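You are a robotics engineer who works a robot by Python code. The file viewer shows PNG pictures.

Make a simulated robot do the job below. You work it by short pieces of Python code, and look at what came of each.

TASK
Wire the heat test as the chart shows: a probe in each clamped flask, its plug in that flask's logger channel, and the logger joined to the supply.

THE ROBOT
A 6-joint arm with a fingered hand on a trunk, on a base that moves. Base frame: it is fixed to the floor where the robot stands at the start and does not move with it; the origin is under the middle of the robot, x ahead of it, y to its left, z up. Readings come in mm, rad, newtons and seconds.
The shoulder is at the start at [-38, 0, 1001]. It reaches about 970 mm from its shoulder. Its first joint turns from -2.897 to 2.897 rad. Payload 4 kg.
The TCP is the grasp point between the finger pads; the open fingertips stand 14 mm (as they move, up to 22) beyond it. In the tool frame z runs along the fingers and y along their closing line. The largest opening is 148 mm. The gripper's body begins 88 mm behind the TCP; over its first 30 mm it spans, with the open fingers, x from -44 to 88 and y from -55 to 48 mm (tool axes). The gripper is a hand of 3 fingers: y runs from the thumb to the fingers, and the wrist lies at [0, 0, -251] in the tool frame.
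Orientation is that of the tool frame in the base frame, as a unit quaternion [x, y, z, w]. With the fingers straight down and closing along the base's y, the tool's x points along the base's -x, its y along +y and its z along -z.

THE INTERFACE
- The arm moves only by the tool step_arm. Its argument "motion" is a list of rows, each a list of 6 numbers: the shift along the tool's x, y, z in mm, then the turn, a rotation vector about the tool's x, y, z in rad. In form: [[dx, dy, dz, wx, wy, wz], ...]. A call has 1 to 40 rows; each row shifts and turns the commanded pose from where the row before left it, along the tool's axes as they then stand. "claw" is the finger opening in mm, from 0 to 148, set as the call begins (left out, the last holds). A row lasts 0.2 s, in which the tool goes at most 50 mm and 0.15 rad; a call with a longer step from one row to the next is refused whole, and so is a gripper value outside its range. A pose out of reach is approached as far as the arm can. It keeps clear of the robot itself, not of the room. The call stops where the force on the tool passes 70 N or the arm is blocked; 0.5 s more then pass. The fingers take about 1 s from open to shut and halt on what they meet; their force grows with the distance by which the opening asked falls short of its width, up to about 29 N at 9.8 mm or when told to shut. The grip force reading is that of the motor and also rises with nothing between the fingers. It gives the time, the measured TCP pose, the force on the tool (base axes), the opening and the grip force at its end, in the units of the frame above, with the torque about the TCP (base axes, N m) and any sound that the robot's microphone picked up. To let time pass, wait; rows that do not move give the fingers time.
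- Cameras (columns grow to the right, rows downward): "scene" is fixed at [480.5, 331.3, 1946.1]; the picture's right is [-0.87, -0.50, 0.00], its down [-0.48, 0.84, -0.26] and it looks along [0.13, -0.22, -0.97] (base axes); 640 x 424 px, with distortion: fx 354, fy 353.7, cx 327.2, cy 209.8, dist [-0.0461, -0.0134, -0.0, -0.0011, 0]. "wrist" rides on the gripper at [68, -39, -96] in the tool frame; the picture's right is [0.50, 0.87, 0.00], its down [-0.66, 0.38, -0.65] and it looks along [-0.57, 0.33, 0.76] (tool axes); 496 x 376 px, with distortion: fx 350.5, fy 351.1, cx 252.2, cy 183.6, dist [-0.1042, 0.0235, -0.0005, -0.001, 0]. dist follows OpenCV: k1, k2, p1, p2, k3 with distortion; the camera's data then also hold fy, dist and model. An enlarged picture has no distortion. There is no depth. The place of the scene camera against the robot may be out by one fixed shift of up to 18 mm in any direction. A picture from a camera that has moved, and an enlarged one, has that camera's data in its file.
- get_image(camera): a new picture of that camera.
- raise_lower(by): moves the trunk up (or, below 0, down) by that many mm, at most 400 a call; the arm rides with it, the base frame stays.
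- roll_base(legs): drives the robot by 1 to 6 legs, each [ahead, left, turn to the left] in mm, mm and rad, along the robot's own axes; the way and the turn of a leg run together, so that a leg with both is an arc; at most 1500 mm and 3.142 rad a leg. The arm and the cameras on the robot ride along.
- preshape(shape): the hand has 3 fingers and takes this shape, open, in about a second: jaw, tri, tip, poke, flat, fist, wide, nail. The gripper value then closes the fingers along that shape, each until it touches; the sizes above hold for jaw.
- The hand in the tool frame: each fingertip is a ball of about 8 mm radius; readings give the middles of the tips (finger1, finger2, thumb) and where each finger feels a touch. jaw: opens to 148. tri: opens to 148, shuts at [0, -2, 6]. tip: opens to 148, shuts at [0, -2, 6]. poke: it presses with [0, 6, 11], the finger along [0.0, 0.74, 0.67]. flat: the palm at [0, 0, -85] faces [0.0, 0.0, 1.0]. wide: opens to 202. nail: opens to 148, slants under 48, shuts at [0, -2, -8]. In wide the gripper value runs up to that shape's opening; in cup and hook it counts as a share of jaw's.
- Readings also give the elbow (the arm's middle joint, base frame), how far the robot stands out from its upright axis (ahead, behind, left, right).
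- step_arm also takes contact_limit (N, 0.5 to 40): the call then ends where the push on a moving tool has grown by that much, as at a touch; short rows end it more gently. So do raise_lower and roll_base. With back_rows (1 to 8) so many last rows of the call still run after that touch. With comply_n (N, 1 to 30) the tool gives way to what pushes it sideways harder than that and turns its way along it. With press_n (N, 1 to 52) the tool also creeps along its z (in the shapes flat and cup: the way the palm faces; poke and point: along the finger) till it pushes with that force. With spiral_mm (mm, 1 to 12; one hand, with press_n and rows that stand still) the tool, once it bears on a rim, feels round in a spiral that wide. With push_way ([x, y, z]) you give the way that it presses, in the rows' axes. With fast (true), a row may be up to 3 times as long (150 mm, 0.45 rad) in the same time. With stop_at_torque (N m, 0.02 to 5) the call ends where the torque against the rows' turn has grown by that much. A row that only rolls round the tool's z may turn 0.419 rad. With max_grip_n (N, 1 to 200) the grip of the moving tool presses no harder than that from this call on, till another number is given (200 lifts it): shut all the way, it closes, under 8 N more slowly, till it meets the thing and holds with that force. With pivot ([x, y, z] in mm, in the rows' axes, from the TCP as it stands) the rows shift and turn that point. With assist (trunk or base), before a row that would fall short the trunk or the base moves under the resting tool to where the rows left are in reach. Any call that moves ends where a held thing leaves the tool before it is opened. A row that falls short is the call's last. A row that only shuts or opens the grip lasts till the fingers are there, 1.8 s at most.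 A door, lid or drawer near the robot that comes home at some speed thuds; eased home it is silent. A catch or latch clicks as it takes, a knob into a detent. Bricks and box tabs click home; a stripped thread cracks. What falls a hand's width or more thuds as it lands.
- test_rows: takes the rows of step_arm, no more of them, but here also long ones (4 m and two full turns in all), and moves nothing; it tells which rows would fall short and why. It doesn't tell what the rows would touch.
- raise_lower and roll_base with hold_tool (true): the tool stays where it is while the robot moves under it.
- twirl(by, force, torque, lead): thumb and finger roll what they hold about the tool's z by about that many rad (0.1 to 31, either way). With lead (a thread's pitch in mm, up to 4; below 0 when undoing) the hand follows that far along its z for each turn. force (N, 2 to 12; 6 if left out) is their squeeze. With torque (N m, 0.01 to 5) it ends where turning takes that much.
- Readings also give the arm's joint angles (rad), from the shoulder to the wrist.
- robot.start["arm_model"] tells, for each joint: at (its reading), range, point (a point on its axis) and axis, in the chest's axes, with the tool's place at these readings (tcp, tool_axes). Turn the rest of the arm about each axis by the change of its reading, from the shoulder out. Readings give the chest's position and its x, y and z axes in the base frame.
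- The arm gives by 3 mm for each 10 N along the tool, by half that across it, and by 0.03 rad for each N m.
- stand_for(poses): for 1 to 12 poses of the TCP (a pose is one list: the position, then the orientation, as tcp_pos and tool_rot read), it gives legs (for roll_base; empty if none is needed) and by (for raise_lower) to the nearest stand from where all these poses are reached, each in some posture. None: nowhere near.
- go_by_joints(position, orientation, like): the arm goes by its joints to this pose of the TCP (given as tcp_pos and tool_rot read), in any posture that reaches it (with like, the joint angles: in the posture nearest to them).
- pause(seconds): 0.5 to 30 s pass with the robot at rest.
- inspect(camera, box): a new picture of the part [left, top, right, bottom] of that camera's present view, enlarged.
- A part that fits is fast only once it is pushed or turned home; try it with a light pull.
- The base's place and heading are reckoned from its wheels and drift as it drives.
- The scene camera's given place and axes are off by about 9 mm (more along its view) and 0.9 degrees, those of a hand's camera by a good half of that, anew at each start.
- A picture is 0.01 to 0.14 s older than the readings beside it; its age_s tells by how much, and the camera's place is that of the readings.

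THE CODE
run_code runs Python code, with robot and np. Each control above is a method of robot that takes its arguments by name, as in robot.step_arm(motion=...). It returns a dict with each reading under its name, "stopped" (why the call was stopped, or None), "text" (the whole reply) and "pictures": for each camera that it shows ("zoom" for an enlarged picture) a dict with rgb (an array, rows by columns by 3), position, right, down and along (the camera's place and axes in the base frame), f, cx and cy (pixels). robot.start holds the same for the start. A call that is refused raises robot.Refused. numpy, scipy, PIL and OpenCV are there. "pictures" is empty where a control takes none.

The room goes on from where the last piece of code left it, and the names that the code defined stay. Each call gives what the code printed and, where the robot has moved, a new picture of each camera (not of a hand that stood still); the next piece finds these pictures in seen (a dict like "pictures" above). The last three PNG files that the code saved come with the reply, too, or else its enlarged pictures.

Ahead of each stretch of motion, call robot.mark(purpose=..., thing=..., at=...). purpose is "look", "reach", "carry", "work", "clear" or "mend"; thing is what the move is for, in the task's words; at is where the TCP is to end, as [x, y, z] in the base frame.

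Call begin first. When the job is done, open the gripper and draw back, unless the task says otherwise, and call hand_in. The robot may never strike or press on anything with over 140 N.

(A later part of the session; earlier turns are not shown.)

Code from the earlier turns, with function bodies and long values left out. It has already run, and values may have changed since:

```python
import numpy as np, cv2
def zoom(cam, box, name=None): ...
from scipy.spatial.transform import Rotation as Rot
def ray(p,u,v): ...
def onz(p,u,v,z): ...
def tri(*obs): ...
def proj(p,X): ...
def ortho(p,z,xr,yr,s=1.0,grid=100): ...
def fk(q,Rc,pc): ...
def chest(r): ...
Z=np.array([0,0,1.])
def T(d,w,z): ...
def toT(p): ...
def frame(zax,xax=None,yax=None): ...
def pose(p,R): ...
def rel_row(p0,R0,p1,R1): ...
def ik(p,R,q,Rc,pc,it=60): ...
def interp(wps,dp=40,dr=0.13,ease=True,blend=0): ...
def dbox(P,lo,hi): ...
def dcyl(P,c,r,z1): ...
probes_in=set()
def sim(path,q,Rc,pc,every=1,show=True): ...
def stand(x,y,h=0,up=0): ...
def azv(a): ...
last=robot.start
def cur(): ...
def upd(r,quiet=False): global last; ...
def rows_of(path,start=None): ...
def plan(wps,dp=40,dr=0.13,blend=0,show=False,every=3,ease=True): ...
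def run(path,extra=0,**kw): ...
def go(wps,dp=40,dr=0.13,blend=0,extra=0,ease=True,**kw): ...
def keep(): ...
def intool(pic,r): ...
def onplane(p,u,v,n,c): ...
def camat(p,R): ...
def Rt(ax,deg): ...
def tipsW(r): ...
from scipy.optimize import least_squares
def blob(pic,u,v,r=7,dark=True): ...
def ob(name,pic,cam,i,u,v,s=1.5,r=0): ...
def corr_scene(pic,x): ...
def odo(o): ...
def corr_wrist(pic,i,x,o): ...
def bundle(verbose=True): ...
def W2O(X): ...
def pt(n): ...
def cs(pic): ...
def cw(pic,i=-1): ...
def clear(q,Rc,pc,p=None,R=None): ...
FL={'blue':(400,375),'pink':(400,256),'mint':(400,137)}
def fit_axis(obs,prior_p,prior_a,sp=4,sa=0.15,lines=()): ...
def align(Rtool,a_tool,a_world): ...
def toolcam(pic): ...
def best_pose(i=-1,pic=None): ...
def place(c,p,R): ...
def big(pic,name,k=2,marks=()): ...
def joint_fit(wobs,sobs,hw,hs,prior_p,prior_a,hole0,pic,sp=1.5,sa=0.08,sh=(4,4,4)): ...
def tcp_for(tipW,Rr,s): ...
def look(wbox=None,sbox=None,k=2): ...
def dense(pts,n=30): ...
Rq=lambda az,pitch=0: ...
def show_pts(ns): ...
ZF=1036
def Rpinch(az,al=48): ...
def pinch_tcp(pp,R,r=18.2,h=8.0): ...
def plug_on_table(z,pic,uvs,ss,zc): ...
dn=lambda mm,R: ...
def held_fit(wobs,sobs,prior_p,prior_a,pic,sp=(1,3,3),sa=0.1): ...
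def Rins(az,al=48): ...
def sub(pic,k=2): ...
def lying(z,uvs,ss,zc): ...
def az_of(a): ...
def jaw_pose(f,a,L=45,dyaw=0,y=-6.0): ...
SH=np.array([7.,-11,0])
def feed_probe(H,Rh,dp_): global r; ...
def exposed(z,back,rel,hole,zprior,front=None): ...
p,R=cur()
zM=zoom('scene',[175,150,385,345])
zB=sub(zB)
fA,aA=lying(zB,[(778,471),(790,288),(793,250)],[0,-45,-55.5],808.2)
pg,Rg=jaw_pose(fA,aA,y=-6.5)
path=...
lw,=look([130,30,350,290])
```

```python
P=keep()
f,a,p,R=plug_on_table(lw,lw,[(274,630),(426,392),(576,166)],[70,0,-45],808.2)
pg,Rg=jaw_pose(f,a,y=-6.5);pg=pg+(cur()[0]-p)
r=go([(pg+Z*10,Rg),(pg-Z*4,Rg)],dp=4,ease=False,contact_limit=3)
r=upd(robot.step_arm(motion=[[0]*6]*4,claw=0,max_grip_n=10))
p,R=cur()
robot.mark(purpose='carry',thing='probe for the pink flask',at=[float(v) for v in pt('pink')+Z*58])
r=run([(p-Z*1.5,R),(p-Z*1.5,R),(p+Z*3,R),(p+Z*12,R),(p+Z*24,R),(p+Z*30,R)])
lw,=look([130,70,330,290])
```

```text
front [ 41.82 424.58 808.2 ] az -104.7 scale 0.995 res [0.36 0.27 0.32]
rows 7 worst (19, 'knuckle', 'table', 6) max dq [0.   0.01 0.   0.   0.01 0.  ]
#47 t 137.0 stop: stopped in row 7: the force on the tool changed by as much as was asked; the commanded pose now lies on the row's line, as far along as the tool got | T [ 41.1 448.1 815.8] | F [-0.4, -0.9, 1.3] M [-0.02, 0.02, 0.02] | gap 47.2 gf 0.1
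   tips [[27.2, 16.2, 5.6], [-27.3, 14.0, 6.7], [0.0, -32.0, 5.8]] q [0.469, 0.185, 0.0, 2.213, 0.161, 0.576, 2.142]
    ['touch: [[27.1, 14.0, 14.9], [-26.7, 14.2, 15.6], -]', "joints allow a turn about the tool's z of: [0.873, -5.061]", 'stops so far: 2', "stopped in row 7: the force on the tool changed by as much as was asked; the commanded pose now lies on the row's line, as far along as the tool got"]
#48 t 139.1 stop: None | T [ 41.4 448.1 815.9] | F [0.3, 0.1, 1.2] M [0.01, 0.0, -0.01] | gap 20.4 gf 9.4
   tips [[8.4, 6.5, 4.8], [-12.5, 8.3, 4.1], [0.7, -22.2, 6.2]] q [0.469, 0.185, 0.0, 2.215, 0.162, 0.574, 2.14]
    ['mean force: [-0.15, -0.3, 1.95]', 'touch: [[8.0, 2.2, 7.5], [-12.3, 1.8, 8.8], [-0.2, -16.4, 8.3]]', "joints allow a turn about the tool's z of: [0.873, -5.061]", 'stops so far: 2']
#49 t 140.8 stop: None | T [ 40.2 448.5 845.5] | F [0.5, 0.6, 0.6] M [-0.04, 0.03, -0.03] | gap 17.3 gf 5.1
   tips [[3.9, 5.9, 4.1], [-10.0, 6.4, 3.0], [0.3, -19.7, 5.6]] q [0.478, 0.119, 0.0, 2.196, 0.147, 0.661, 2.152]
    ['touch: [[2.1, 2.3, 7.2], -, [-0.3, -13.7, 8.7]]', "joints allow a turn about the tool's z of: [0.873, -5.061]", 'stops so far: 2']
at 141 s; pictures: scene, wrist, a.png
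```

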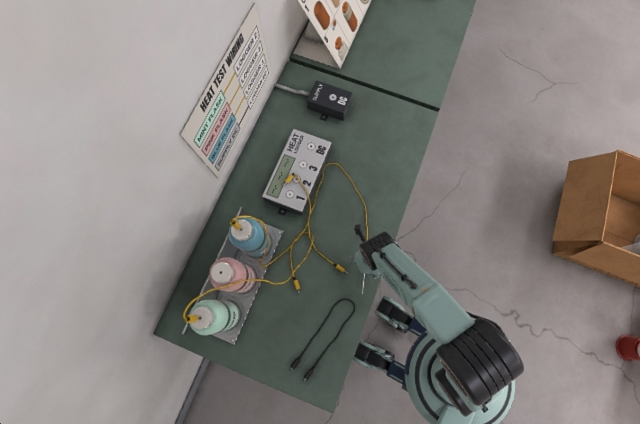

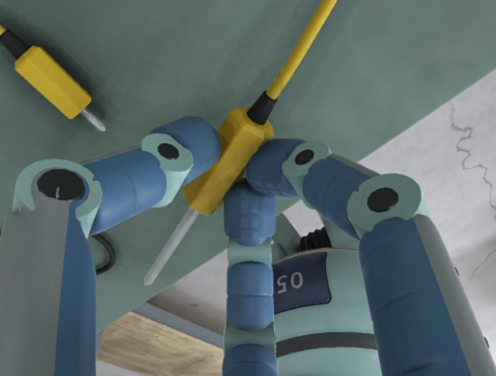

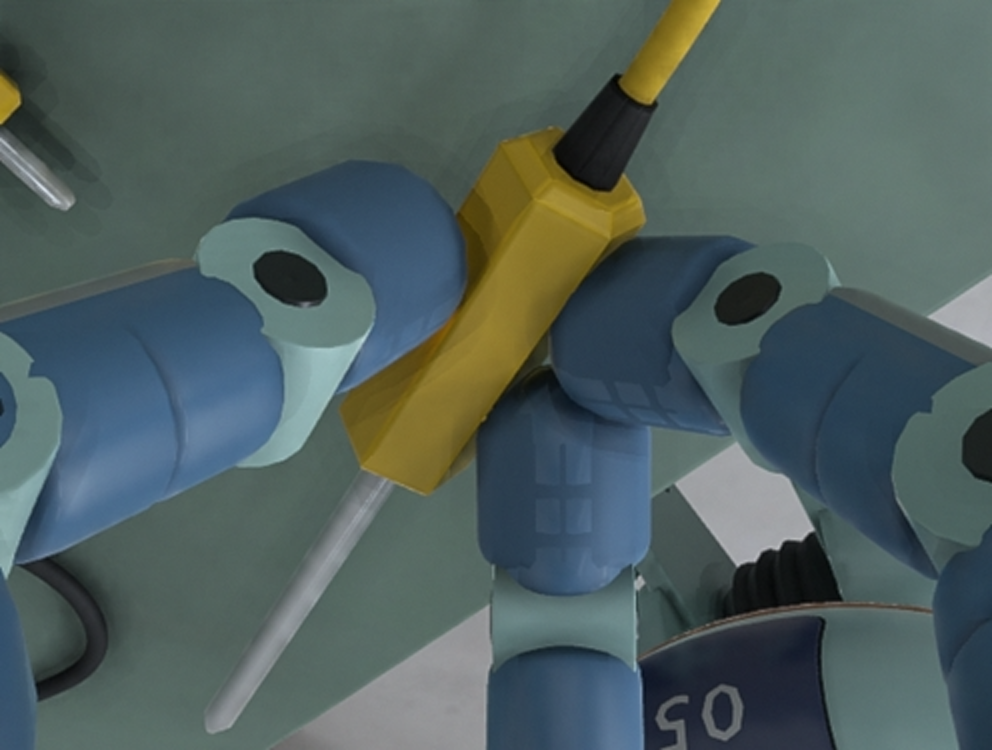

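```python
P=keep()
pf,pa=held_fit([(lw,70,218,725,4),(lw,-45,586,162,5),(lw,-55.5,637,89,4)],[],np.array([-25,-8,8.5]),np.array([-1,0,0]),lw,sp=(1.5,1,1),sa=0.03)
Rh=align(frame(azv(-22),xax=Z),pa,-Z)
hov=tcp_for(pt('pink')+Z*14,Rh,70)
path=plan([(T(90,420,950),frame(-Z+0.15*azv(-35),xax=azv(60))),(T(255,330,1125),frame(-Z+1.0*azv(-28),xax=azv(5))),(hov+Z*18,Rh),(hov,Rh)],dp=38,dr=0.13,blend=2,show=True,every=3)
print(min(dcyl(np.array([toT(p+R@(pf+70*pa))+SH]),c,46,ZF)[0] for p,R in path for c in FL.values()))
r=run(path)
lw,ls=look([100,60,320,330],[200,248,250,293])
```

```text
front [-25.11  -7.18   8.56] +- [0.6  0.39 0.86] axis [-1.0, 0.002, 0.008] +- [0.1, 0.006, 0.01] alpha 100.8 bias [0. 0. 0.] res [-0.2 -0.1 -0.5  1.3  0.3 -1. ]
0 [ 48. 444. 861.] [0.48 0.09 2.17 0.17 0.7  2.1 ] (68, 'knuckle', 'table')  
3 [ 97. 417. 949.] [ 0.45 -0.04  2.06  0.31  0.88  1.82] (152, 'knuckle', 'table')  
6 [ 155.  385. 1019.] [ 0.41 -0.11  1.97  0.5   0.91  1.51] (171, 'knuckle', 'blue')  
9 [ 215.  352. 1082.] [ 0.38 -0.12  1.87  0.73  0.92  1.16] (139, 'knuckle', 'blue')  
12 [ 270.  325. 1126.] [ 0.33 -0.1   1.83  1.01  0.84  0.75] (102, 'knuckle', 'blue')  
15 [ 319.  305. 1143.] [ 0.27 -0.06  1.91  1.52  0.71  0.1 ] (91, 'knuckle', 'blue')  
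18 [ 365.  287. 1153.] [ 0.21  0.06  1.93  2.05  0.82 -0.6 ] (67, 'knuckle', 'blue')  
21 [ 388.  278. 1144.] [ 0.18  0.16  1.91  2.23  0.96 -0.89] (54, 'knuckle', 'blue')  
rows 22 worst (54, 'knuckle', 'blue', 20) max dq [0.02 0.06 0.04 0.2  0.08 0.26]
13.228548200660043
#50 t 145.7 stop: None | T [ 389.2  278.1 1142.2] | F [0.4, 0.5, 0.2] M [0.0, 0.01, -0.03] | gap 13.3 gf 5.2
   tips [[2.9, 5.6, 4.7], [-9.5, 6.3, 4.6], [-0.1, -17.3, 5.9]] q [0.176, 0.164, 0.0, 1.911, 2.234, 0.955, -0.894]
    ['touch: [[2.0, 3.2, 8.9], -, [-0.4, -12.5, 9.0]]', "joints allow a turn about the tool's z of: [3.84, -2.094]", 'stops so far: 2']
at 146 s; pictures: scene, wrist, a.png, b.png
```

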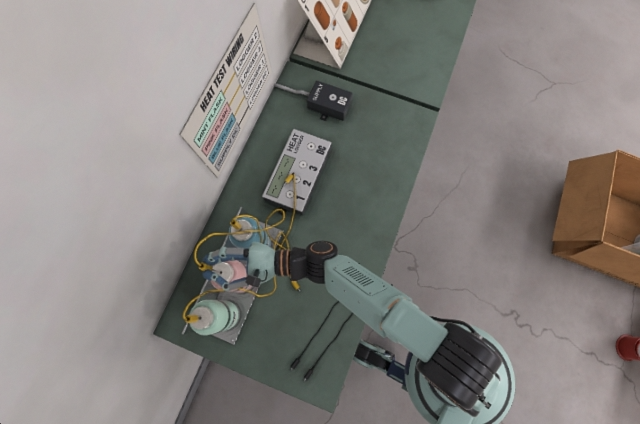

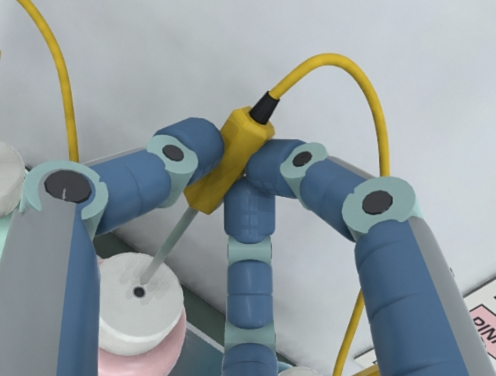

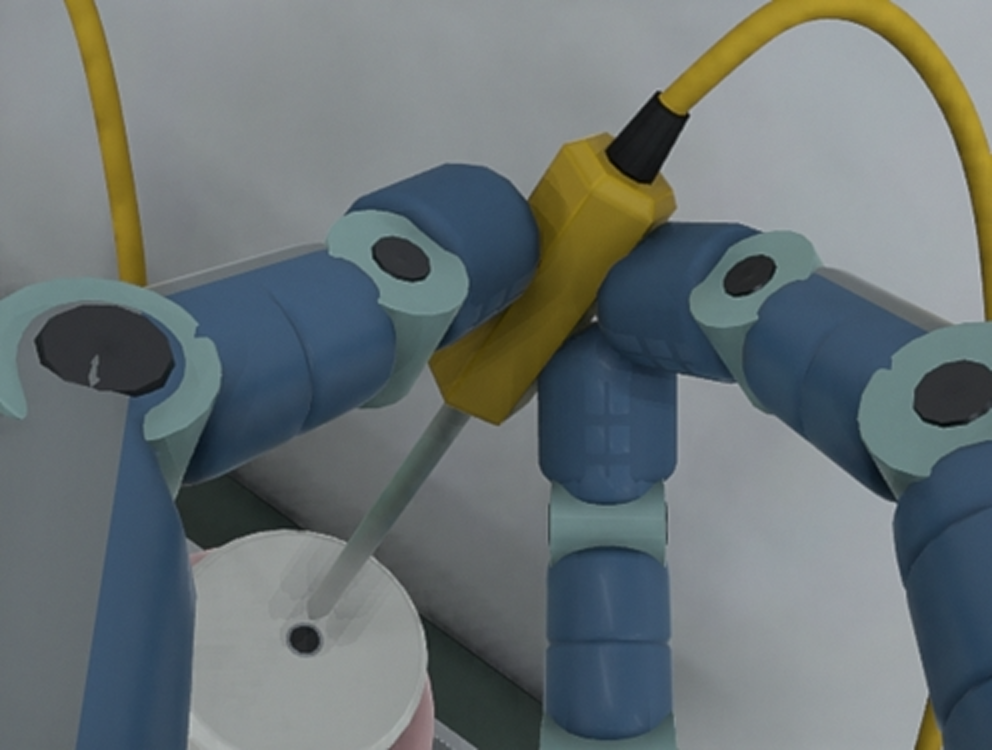

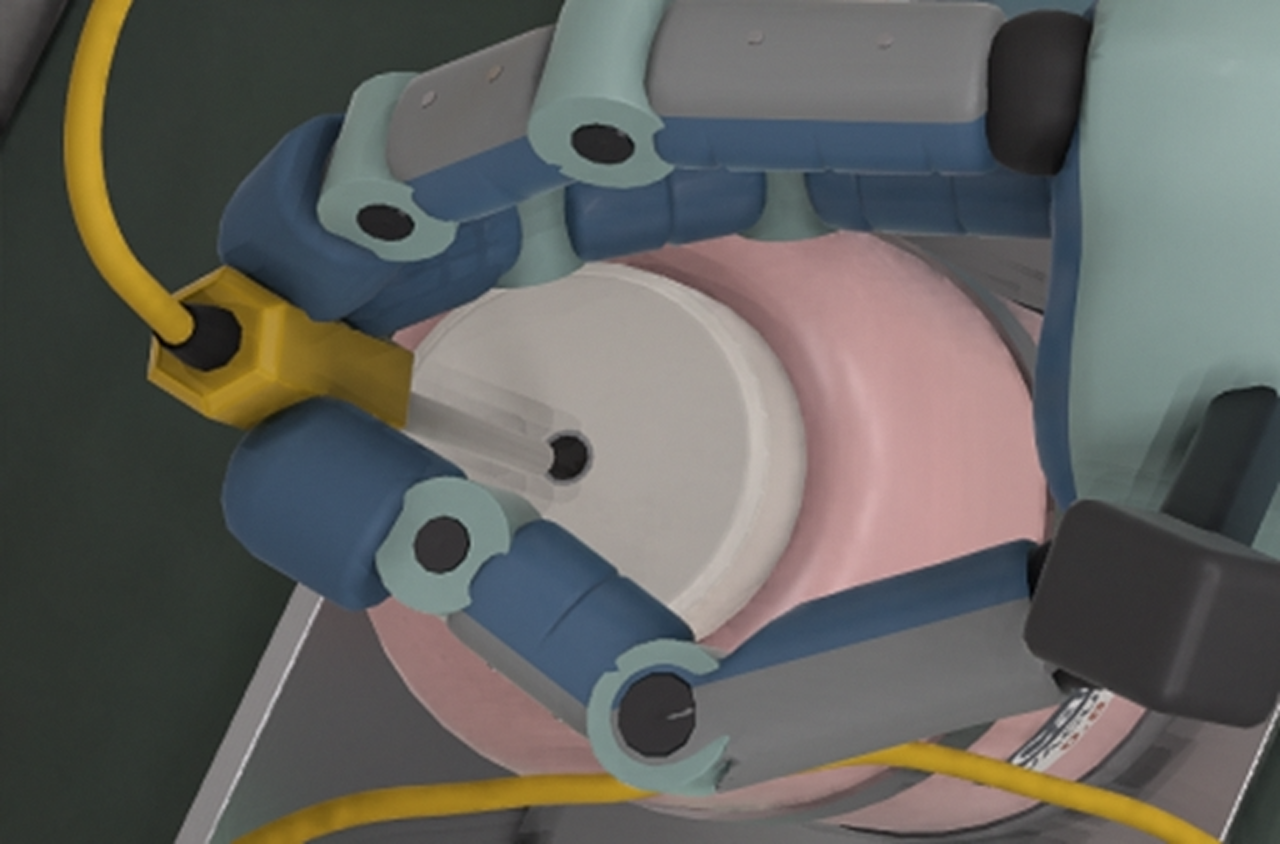

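```python
P=keep()
pf,pa,H,p,R=joint_fit([(lw,70,317,611,4),(lw,-45,632,163,5),(lw,-55.5,675,104,4)],[(ls,70,546,457,6),(ls,-45,209,338,5),(ls,-55.5,176,328,5)],(lw,304,639),(ls,567,456),pf,pa,pt('pink'),lw,sh=(3,3,1.5))
tip=p+R@(pf+70*pa);print('offset hole-tip',toT(H)-toT(tip))
Rh=align(R,pa,-Z);dp_=cur()[0]-p
print('tilt',np.degrees(Rot.from_matrix(Rh@R.T).magnitude()))
robot.mark(purpose='work',thing='probe into the pink flask',at=[float(v) for v in tcp_for(H-Z*36,Rh,70)])
feed_probe(H,Rh,dp_)
lw,ls=look([100,40,330,330],[185,175,335,320])
```

```text
front [-26.76  -6.79  11.61] +- [0.53 0.34 0.58] axis [-0.999, -0.035, -0.035] world axis(T) [-0.055, -0.02, -0.998]
hole [ 393.28  266.69 1036.15] +- [0.77 0.25 1.32] bias [-0.48 -2.23  0.03] res [-0.4  0.9 -0.4  0.  -0.  -1.3 -0.5 -0.1  0.8 -0.2  0.4 -0.7  0.3  0.5 -0.4  0.5]
offset hole-tip [-0.07  0.8  -9.31]
tilt 3.3753398513267103
rows 8 worst (39, 'knuckle', 'pink', 7) max dq [0.   0.01 0.01 0.02 0.02 0.03]
#51 t 148.7 stop: None | T [ 385.6  276.6 1121. ] | F [-0.3, -0.3, 0.2] M [0.01, -0.01, 0.05] | gap 13.1 gf 5.1
   tips [[3.7, 6.4, 5.2], [-9.5, 6.3, 4.6], [-0.1, -17.3, 5.9]] q [0.175, 0.204, 0.0, 1.963, 2.313, 1.049, -1.035]
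    ['touch: [[2.0, 3.4, 9.1], -, [-1.2, -12.3, 10.0]]', "joints allow a turn about the tool's z of: [4.014, -1.92]", 'stops so far: 2']
depth 11.70165313578309
rows 7 worst (9, 'knuckle', 'pink', 6) max dq [0.   0.01 0.   0.   0.01 0.01]
#52 t 150.5 stop: None | T [ 382.3  276.4 1091.6] | F [0.1, -0.3, 3.7] M [0.05, 0.0, 0.0] | gap 12.9 gf 4.6
   tips [[5.2, 7.4, 5.9], [-9.1, 6.2, 3.8], [-0.1, -17.3, 5.9]] q [0.176, 0.253, 0.0, 1.988, 2.332, 1.103, -1.091]
    ['touch: [[3.4, 3.3, 12.3], [-6.7, 3.7, 10.5], [-0.2, -11.4, 8.0]]', "joints allow a turn about the tool's z of: [4.014, -1.92]", 'stops so far: 2']
at 151 s; pictures: scene, wrist, a.png, b.png
```

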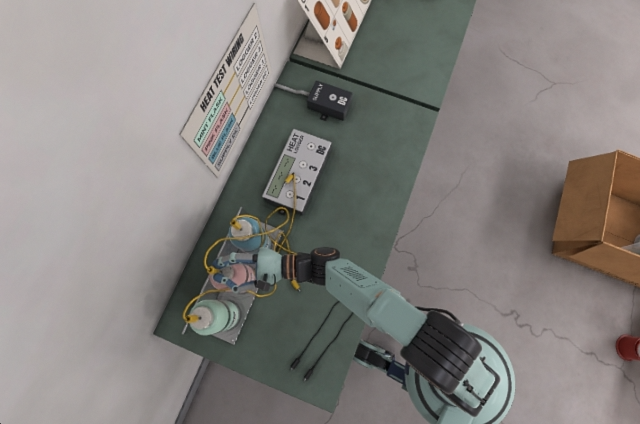

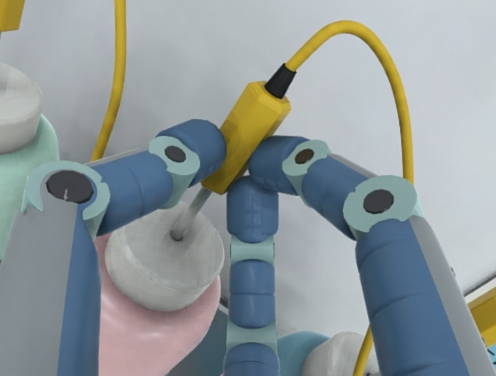

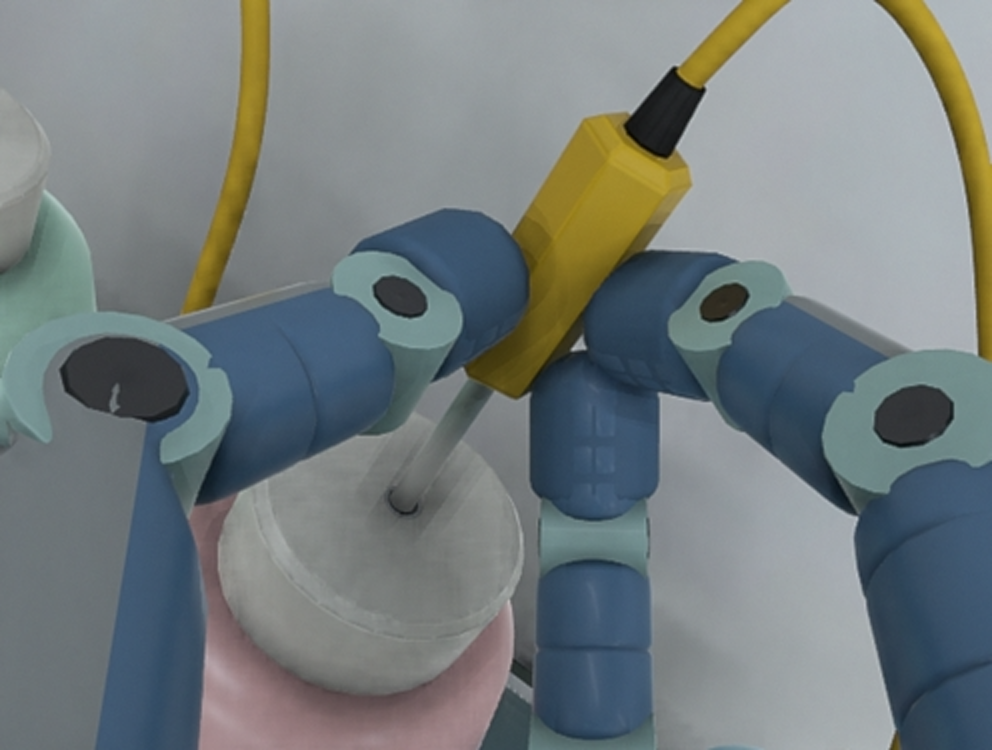

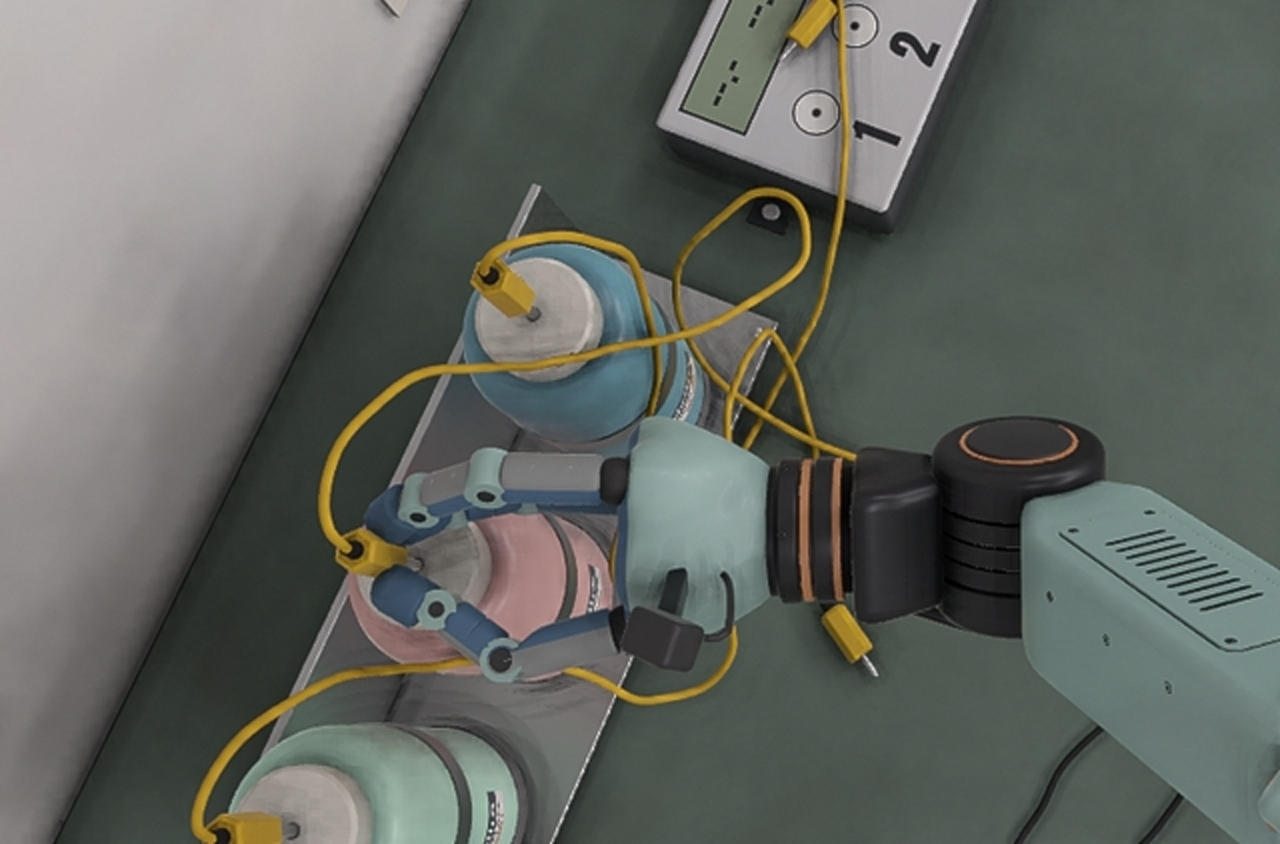

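```python
P=keep()
exposed(lw,(652,139),(689,79),(403,501),11.0)
p,R=best_pose(-1,lw);print('front face height over cap',(p+R@np.array([-14.5,-7,11]))[2]-H[2])
```

```text
[-15.42  -6.57  11.45  -0.02  -0.    38.  ] +- 1.6
front face height over cap 40.599060417837336
at 151 s; pictures: none, as the robot has not moved
```

```python
robot.mark(purpose='work',thing='probe into the pink flask',at=last['tcp_pos'])
r=upd(robot.step_arm(motion=[[1,0,0,0,0,0],[2,0,0,0,0,0],[5,0.5,3,0,0,0],[5,0.5,3.5,0,0,0]],claw=38))
r=upd(robot.step_arm(motion=[[0]*6]*4,claw=0,max_grip_n=25))
lw,=look([100,40,330,330]);lwb=lw
p,R=cur()
r=go([(p-Z*16,R)],dp=2,ease=False,contact_limit=11)
z=robot.inspect(camera='wrist',box=[100,40,330,330])['pictures']['zoom'];big(z,'b.png');lw=sub(z)
```

```text
#53 t 151.9 stop: None | T [ 386.2  274.8 1103.8] | F [0.7, 0.2, -0.2] M [0.01, 0.02, -0.01] | gap 37.5 gf 0.1
   tips [[24.3, 13.0, 5.6], [-23.1, 13.2, 5.3], [0.3, -27.4, 6.7]] q [0.169, 0.241, 0.0, 1.962, 2.321, 1.07, -1.063]
    ["joints allow a turn about the tool's z of: [4.014, -1.92]", 'stops so far: 2']
#54 t 154.0 stop: None | T [ 389.4  274.3 1103.8] | F [4.4, 2.7, 1.0] M [-0.01, -0.02, -0.03] | gap 21.6 gf 25.2
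   tips [[5.1, 6.0, -0.3], [-5.6, 5.7, 0.3], [-0.8, -17.6, 5.8]] q [0.166, 0.243, 0.0, 1.958, 2.323, 1.066, -1.065]
    ['mean force: [2.09, 1.52, 0.27]', 'touch: [[2.9, 2.6, 2.4], [-4.3, 2.6, 1.8], [-0.3, -13.3, 4.8]]', "joints allow a turn about the tool's z of: [4.014, -1.92]", 'stops so far: 2']
rows 8 worst (6, 'knuckle', 'pink', 7) max dq [0. 0. 0. 0. 0. 0.]
#55 t 155.5 stop: stopped in row 5: the force on the tool changed by as much as was asked; the commanded pose now lies on the row's line, as far along as the tool got | T [ 389.3  273.8 1103.2] | F [3.6, 1.7, 1.9] M [-0.09, 0.04, -0.04] | gap 21.3 gf 25.3
   tips [[5.0, 4.9, -0.4], [-5.4, 5.0, 2.4], [-0.3, -18.6, 4.5]] q [0.166, 0.248, 0.0, 1.958, 2.33, 1.075, -1.073]
    ['touch: [[4.2, 3.2, 2.9], [-5.5, 2.6, 1.4], [-0.2, -14.4, 5.4]]', "joints allow a turn about the tool's z of: [4.014, -1.92]", 'stops so far: 2', "stopped in row 5: the force on the tool changed by as much as was asked; the commanded pose now lies on the row's line, as far along as the tool got"]
at 155 s; pictures: scene, wrist, a.png, b.png
```

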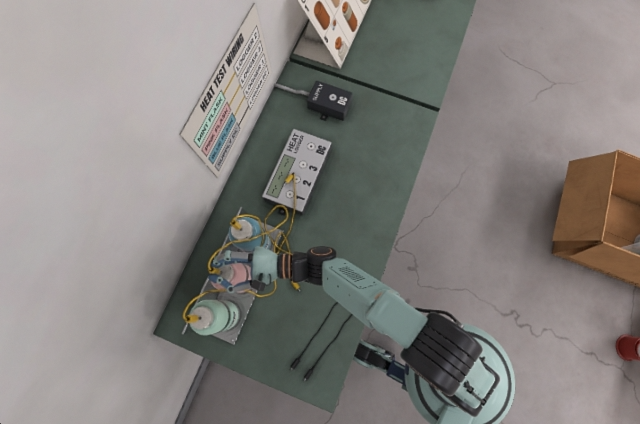

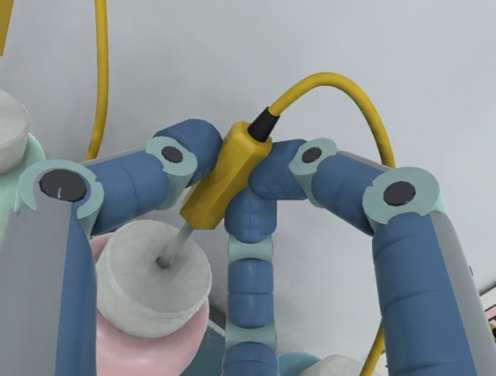

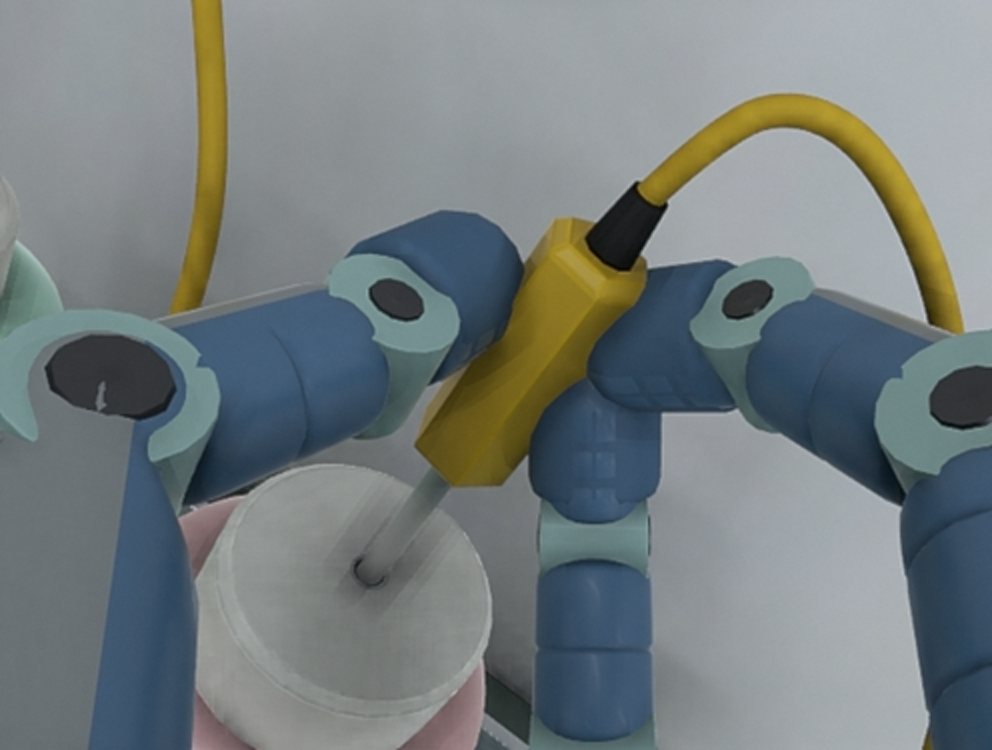

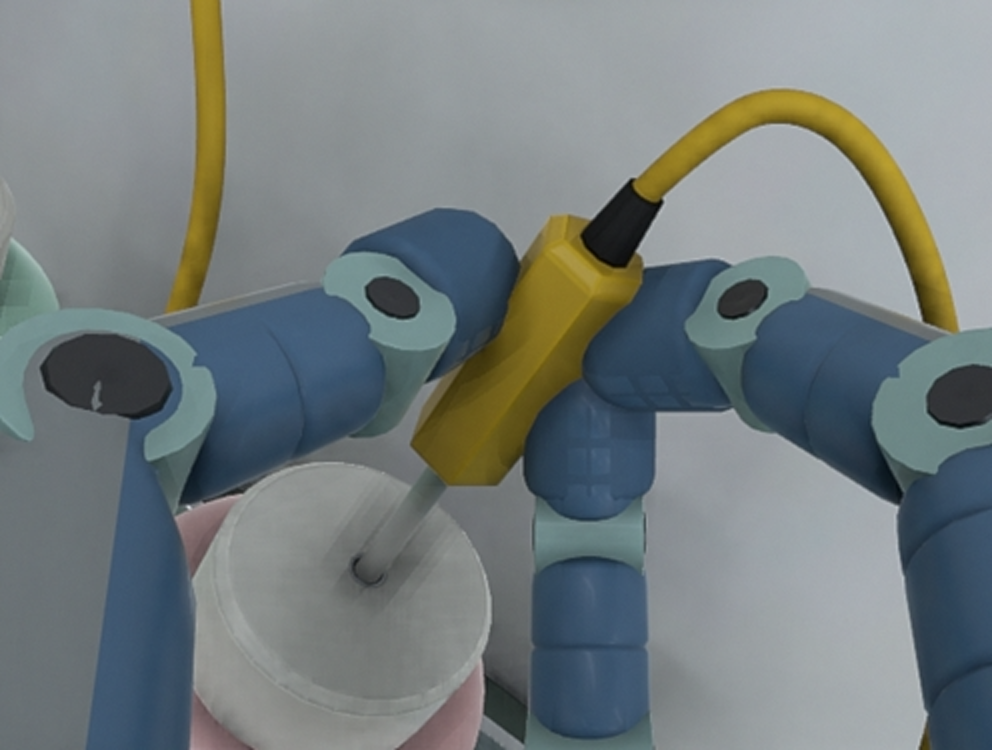

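```python
keep()
exposed(lw,(607,248),(648,190),(367,570),3.5)
p,R=cur()
r=upd(robot.step_arm(motion=[[0]*6]*5,press_n=10,push_way=[float(v) for v in R.T@(-Z)],comply_n=1))
lw,=look([100,40,330,330])
```

```text
[-28.01  -6.71   3.64  -0.04   0.    38.03] +- 1.9
#56 t 156.9 stop: None | T [ 389.5  274.6 1098.8] | F [1.8, 0.7, 5.9] M [0.03, 0.03, -0.02] | gap 21.2 gf 24.8
   tips [[5.4, 6.5, -0.1], [-5.4, 7.0, 0.9], [0.5, -17.3, 4.8]] q [0.162, 0.255, 0.0, 1.958, 2.332, 1.072, -1.079]
    ['mean force: [2.39, 1.39, 4.89]', 'touch: [-, [-1.9, 4.3, 0.9], [-0.3, -13.0, 5.0]]', "joints allow a turn about the tool's z of: [4.014, -1.92]", 'stops so far: 2']
at 157 s; pictures: scene, wrist, a.png
```

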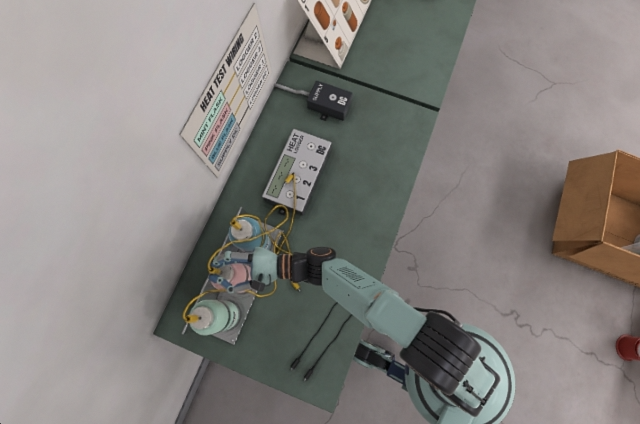

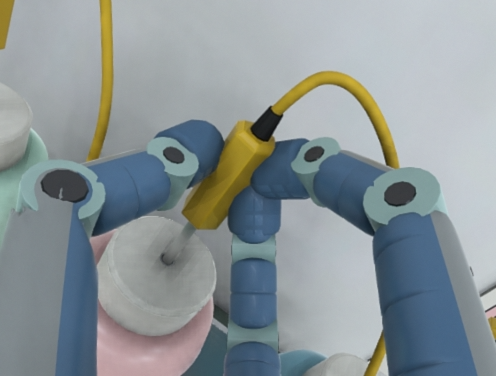

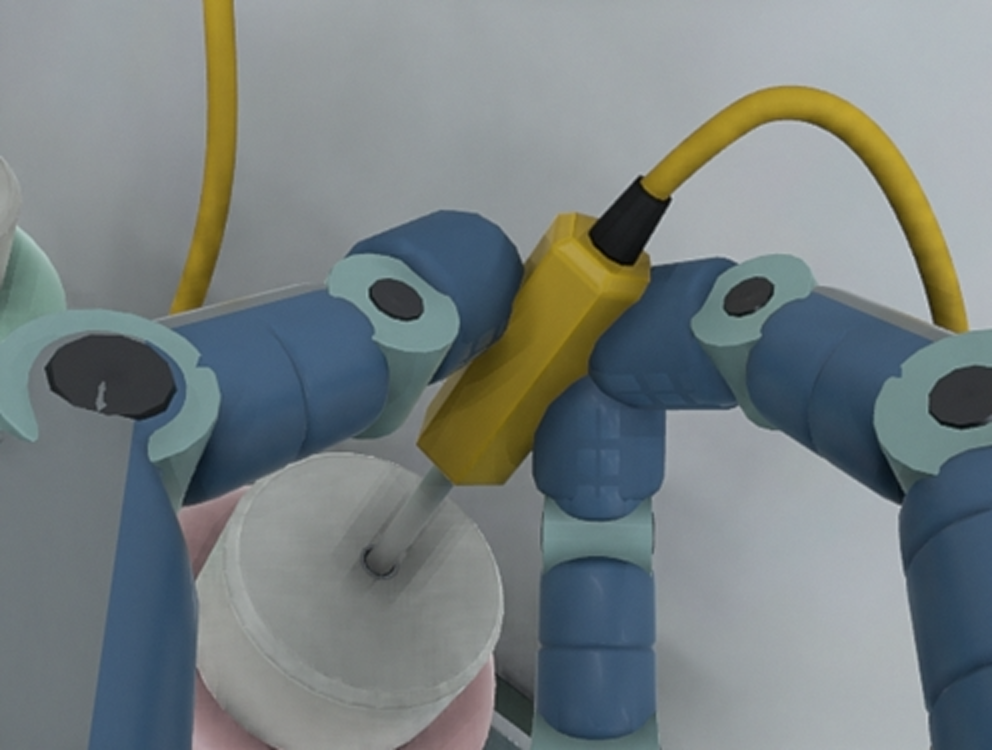

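```python
keep()
exposed(lw,(617,246),(655,187),(379,561),3.5)
p,R=cur()
r=upd(robot.step_arm(motion=[[0]*6]*11,press_n=15,push_way=[float(v) for v in R.T@(-Z)],comply_n=1))
lw,=look([100,40,330,330])
```

```text
[-27.18  -5.85   3.7   -0.03   0.    35.26] +- 1.8
#57 t 159.3 stop: None | T [ 389.8  272.7 1086.9] | F [1.1, 0.3, 9.1] M [0.05, 0.03, 0.0] | gap 21.2 gf 25.0
   tips [[6.0, 5.8, 0.2], [-5.4, 7.0, 0.9], [0.5, -17.3, 4.8]] q [0.161, 0.278, 0.0, 1.963, 2.346, 1.093, -1.094]
    ['mean force: [0.99, 0.98, 9.41]', 'touch: [-, [-2.3, 3.5, 0.8], [0.2, -12.6, 5.0]]', "joints allow a turn about the tool's z of: [4.014, -1.92]", 'stops so far: 2']
at 159 s; pictures: scene, wrist, a.png
```

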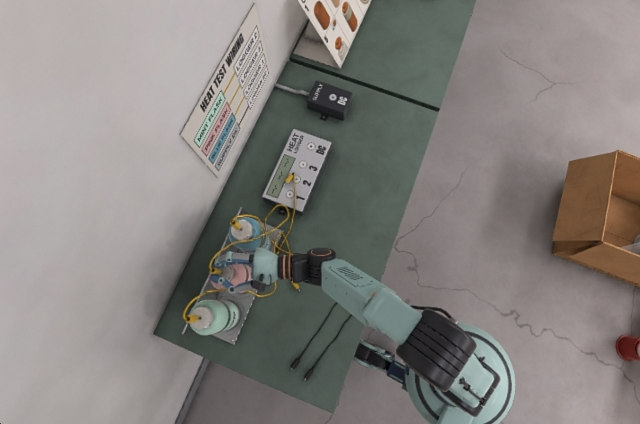

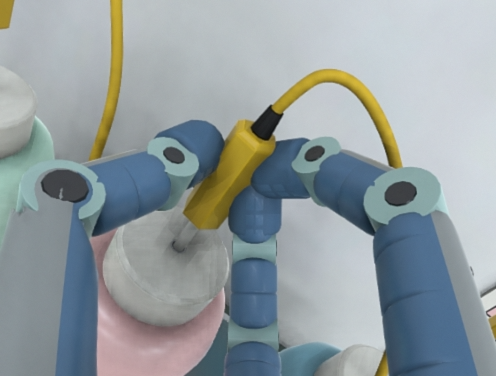

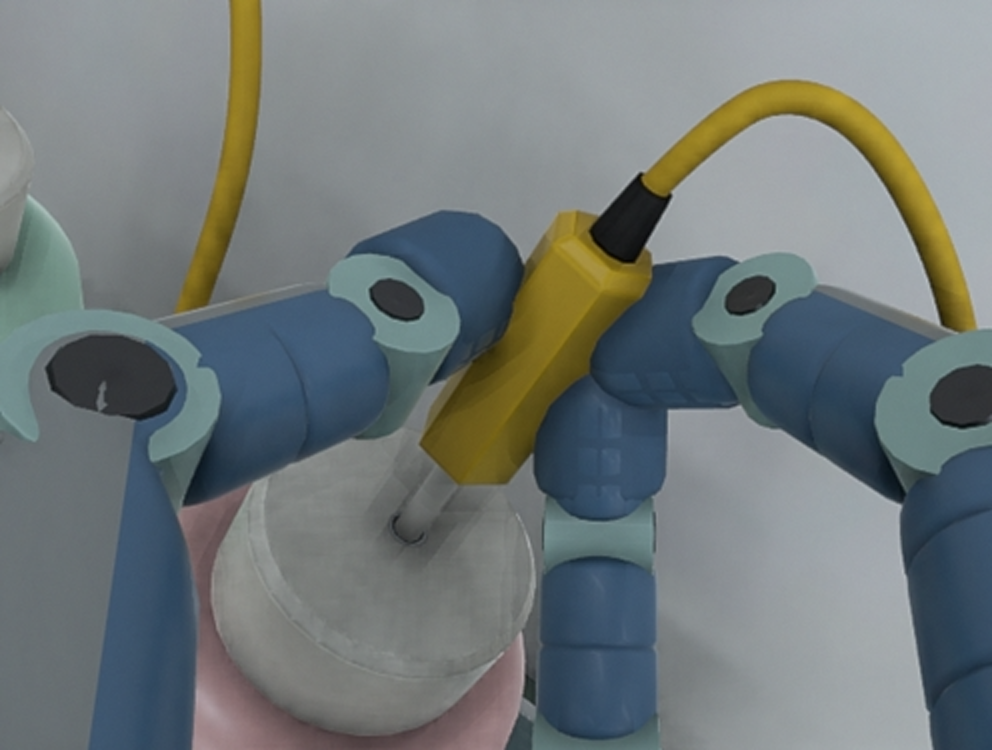

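```python
keep()
exposed(lw,(618,243),(656,184),(408,527),3.5)
p,R=cur()
r=upd(robot.step_arm(motion=[[0]*6]*12,press_n=16,push_way=[float(v) for v in R.T@(-Z)],comply_n=1))
lw,=look([100,40,330,330])
```

```text
[-26.77  -5.5    3.71  -0.02   0.    23.82] +- 1.4
#58 t 162.1 stop: None | T [ 389.2  273.4 1069.3] | F [-0.1, 0.9, 8.1] M [0.08, 0.06, 0.0] | gap 21.2 gf 24.9
   tips [[6.0, 5.8, 0.2], [-5.4, 7.0, 0.9], [0.5, -17.3, 4.8]] q [0.159, 0.312, 0.0, 1.974, 2.367, 1.127, -1.133]
    ['mean force: [1.29, 0.18, 9.16]', 'touch: [-, [-2.4, 3.7, 0.6], [-0.2, -12.0, 5.2]]', "joints allow a turn about the tool's z of: [4.014, -1.745]", 'stops so far: 2']
at 162 s; pictures: scene, wrist, a.png
```

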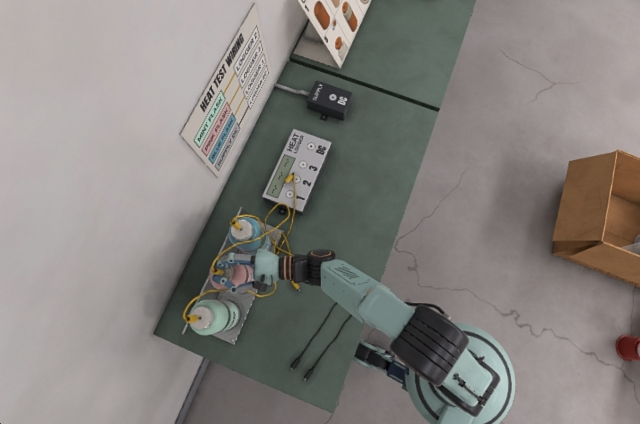

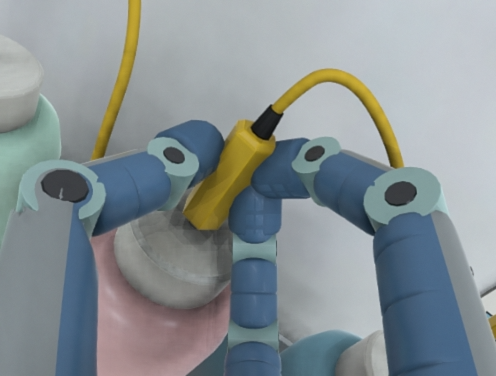

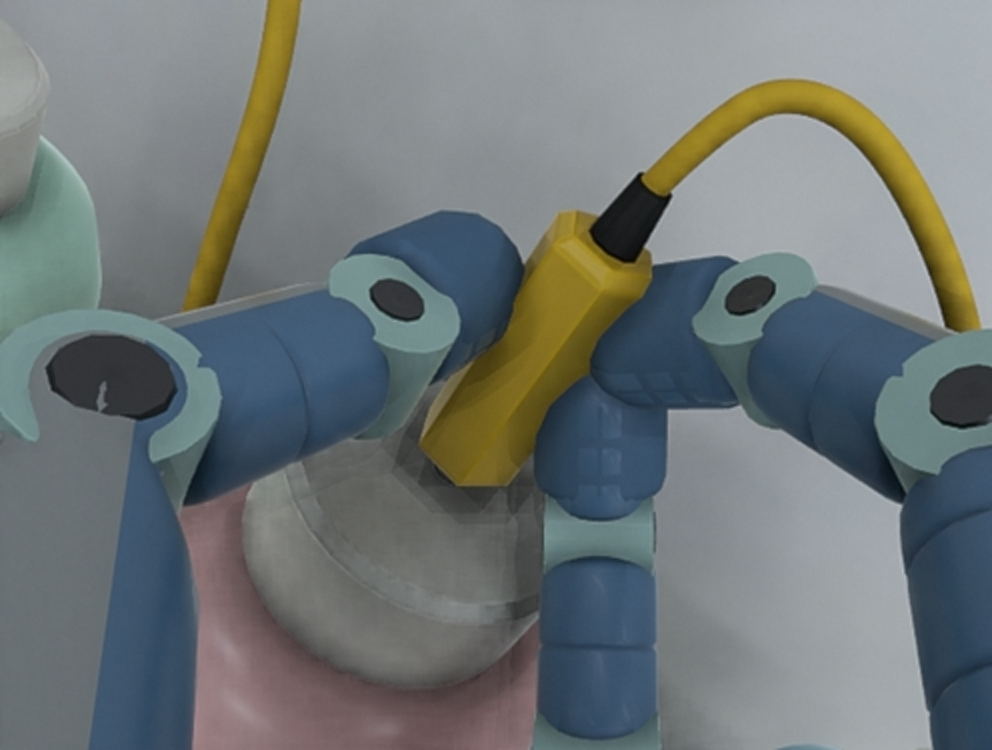

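```python
keep()
p,R=cur()
r=upd(robot.step_arm(motion=[[0]*6]*12,press_n=18,push_way=[float(v) for v in R.T@(-Z)],comply_n=1))
lw,ls=look([100,40,330,330],[200,248,250,293])
print('front face over cap',(cur()[0]+cur()[1]@np.array([-26.7,-5.5,3.7]))[2]-H[2])
```

```text
#59 t 164.7 stop: None | T [ 390.2  272.  1066.3] | F [1.9, -0.4, 17.8] M [-0.06, 0.08, -0.02] | gap 21.2 gf 25.1
   tips [[5.7, 6.0, 1.3], [-4.5, 6.2, 0.8], [0.5, -17.3, 4.8]] q [0.159, 0.316, 0.0, 1.972, 2.361, 1.121, -1.136]
    ['mean force: [1.05, 0.09, 15.93]', 'touch: [-, [-30.5, 12.4, -13.5], [0.3, -12.7, 4.8]]', "joints allow a turn about the tool's z of: [4.014, -1.745]", 'stops so far: 2']
front face over cap 3.392090917074711
at 165 s; pictures: scene, wrist, a.png, b.png
```

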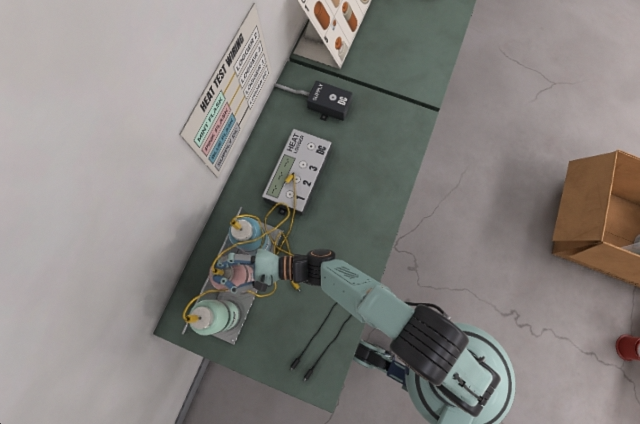

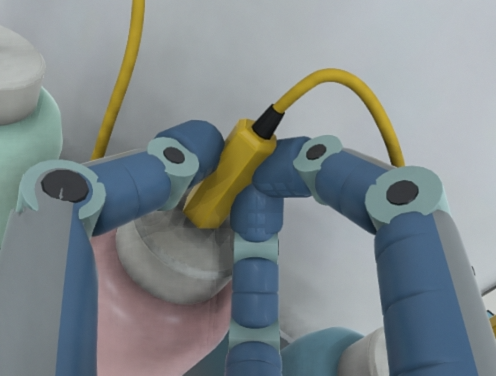

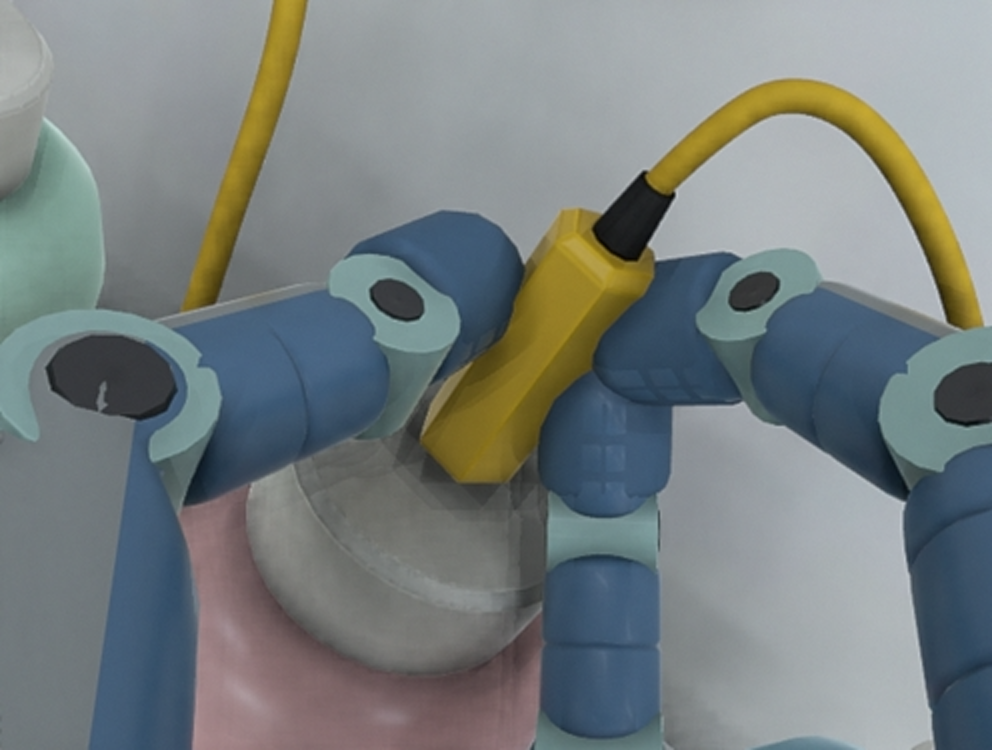

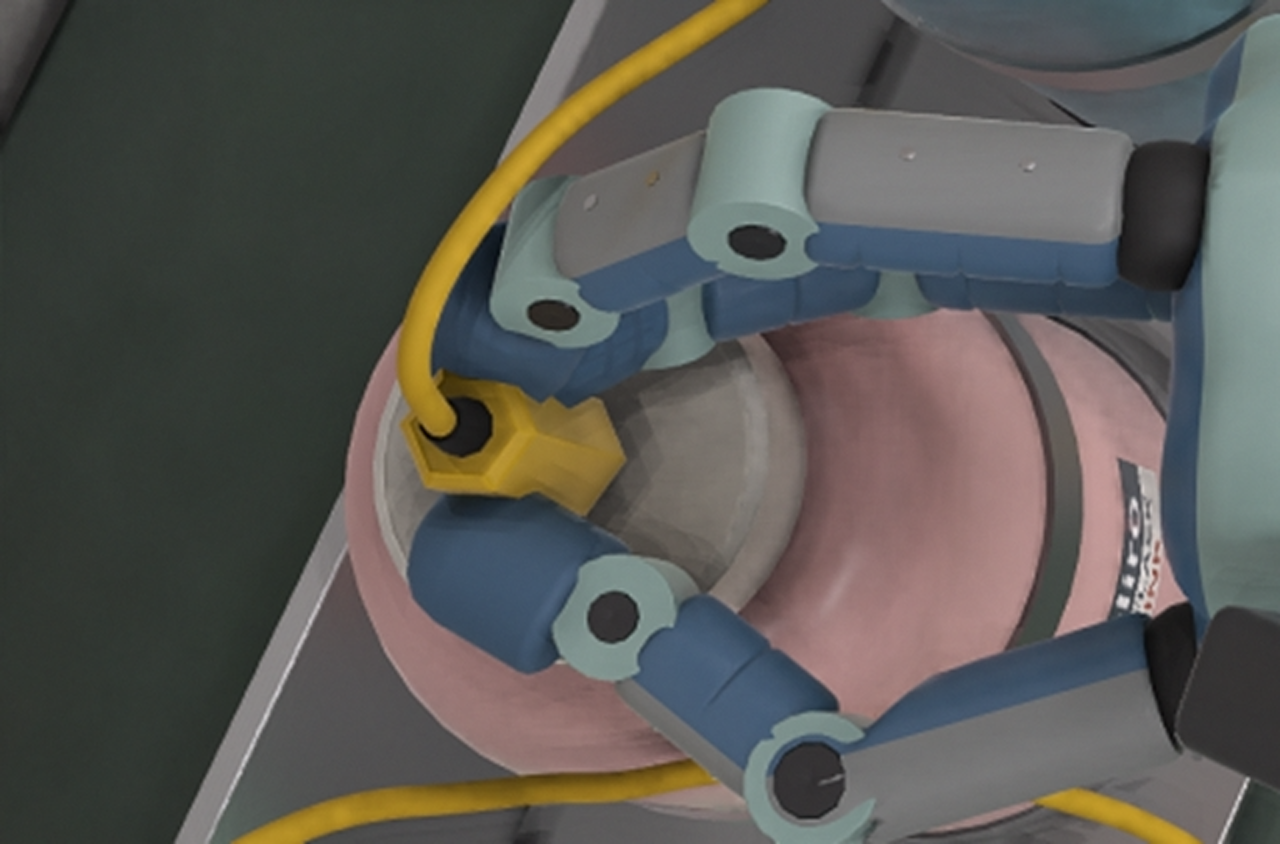

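```python
keep()
p,R=cur()
axisW=p+R@np.array([0,-5.5,3.7]);axisW[2]=0
def Rside(az,pitch): return frame(azv(az)*np.cos(np.radians(pitch))-Z*np.sin(np.radians(pitch)),xax=Z)
def grip_pose(hole,zc,Rr,y=-6.0,z=4.0): return np.array([hole[0],hole[1],zc])-Rr@np.array([0,y,z])
Rn=Rside(az_of(R[:,2]),10)
up=lambda mm: list(map(float,R.T@(Z*mm)))+[0,0,0]
r=upd(robot.step_arm(motion=[up(8),up(8),up(6),up(3)],claw=28))
```

```text
#60 t 166.0 stop: None | T [ 392.9  273.2 1084.9] | F [0.0, 0.1, -1.0] M [-0.01, 0.02, -0.01] | gap 27.0 gf 0.0
   tips [[9.2, 7.1, 0.3], [-6.8, 7.5, 2.5], [0.1, -21.4, 5.2]] q [0.161, 0.279, 0.0, 1.96, 2.34, 1.08, -1.091]
    ['touch: [-, [-5.6, 2.4, 2.4], -]', "joints allow a turn about the tool's z of: [4.014, -1.92]", 'stops so far: 2']
at 166 s; pictures: scene, wrist
```

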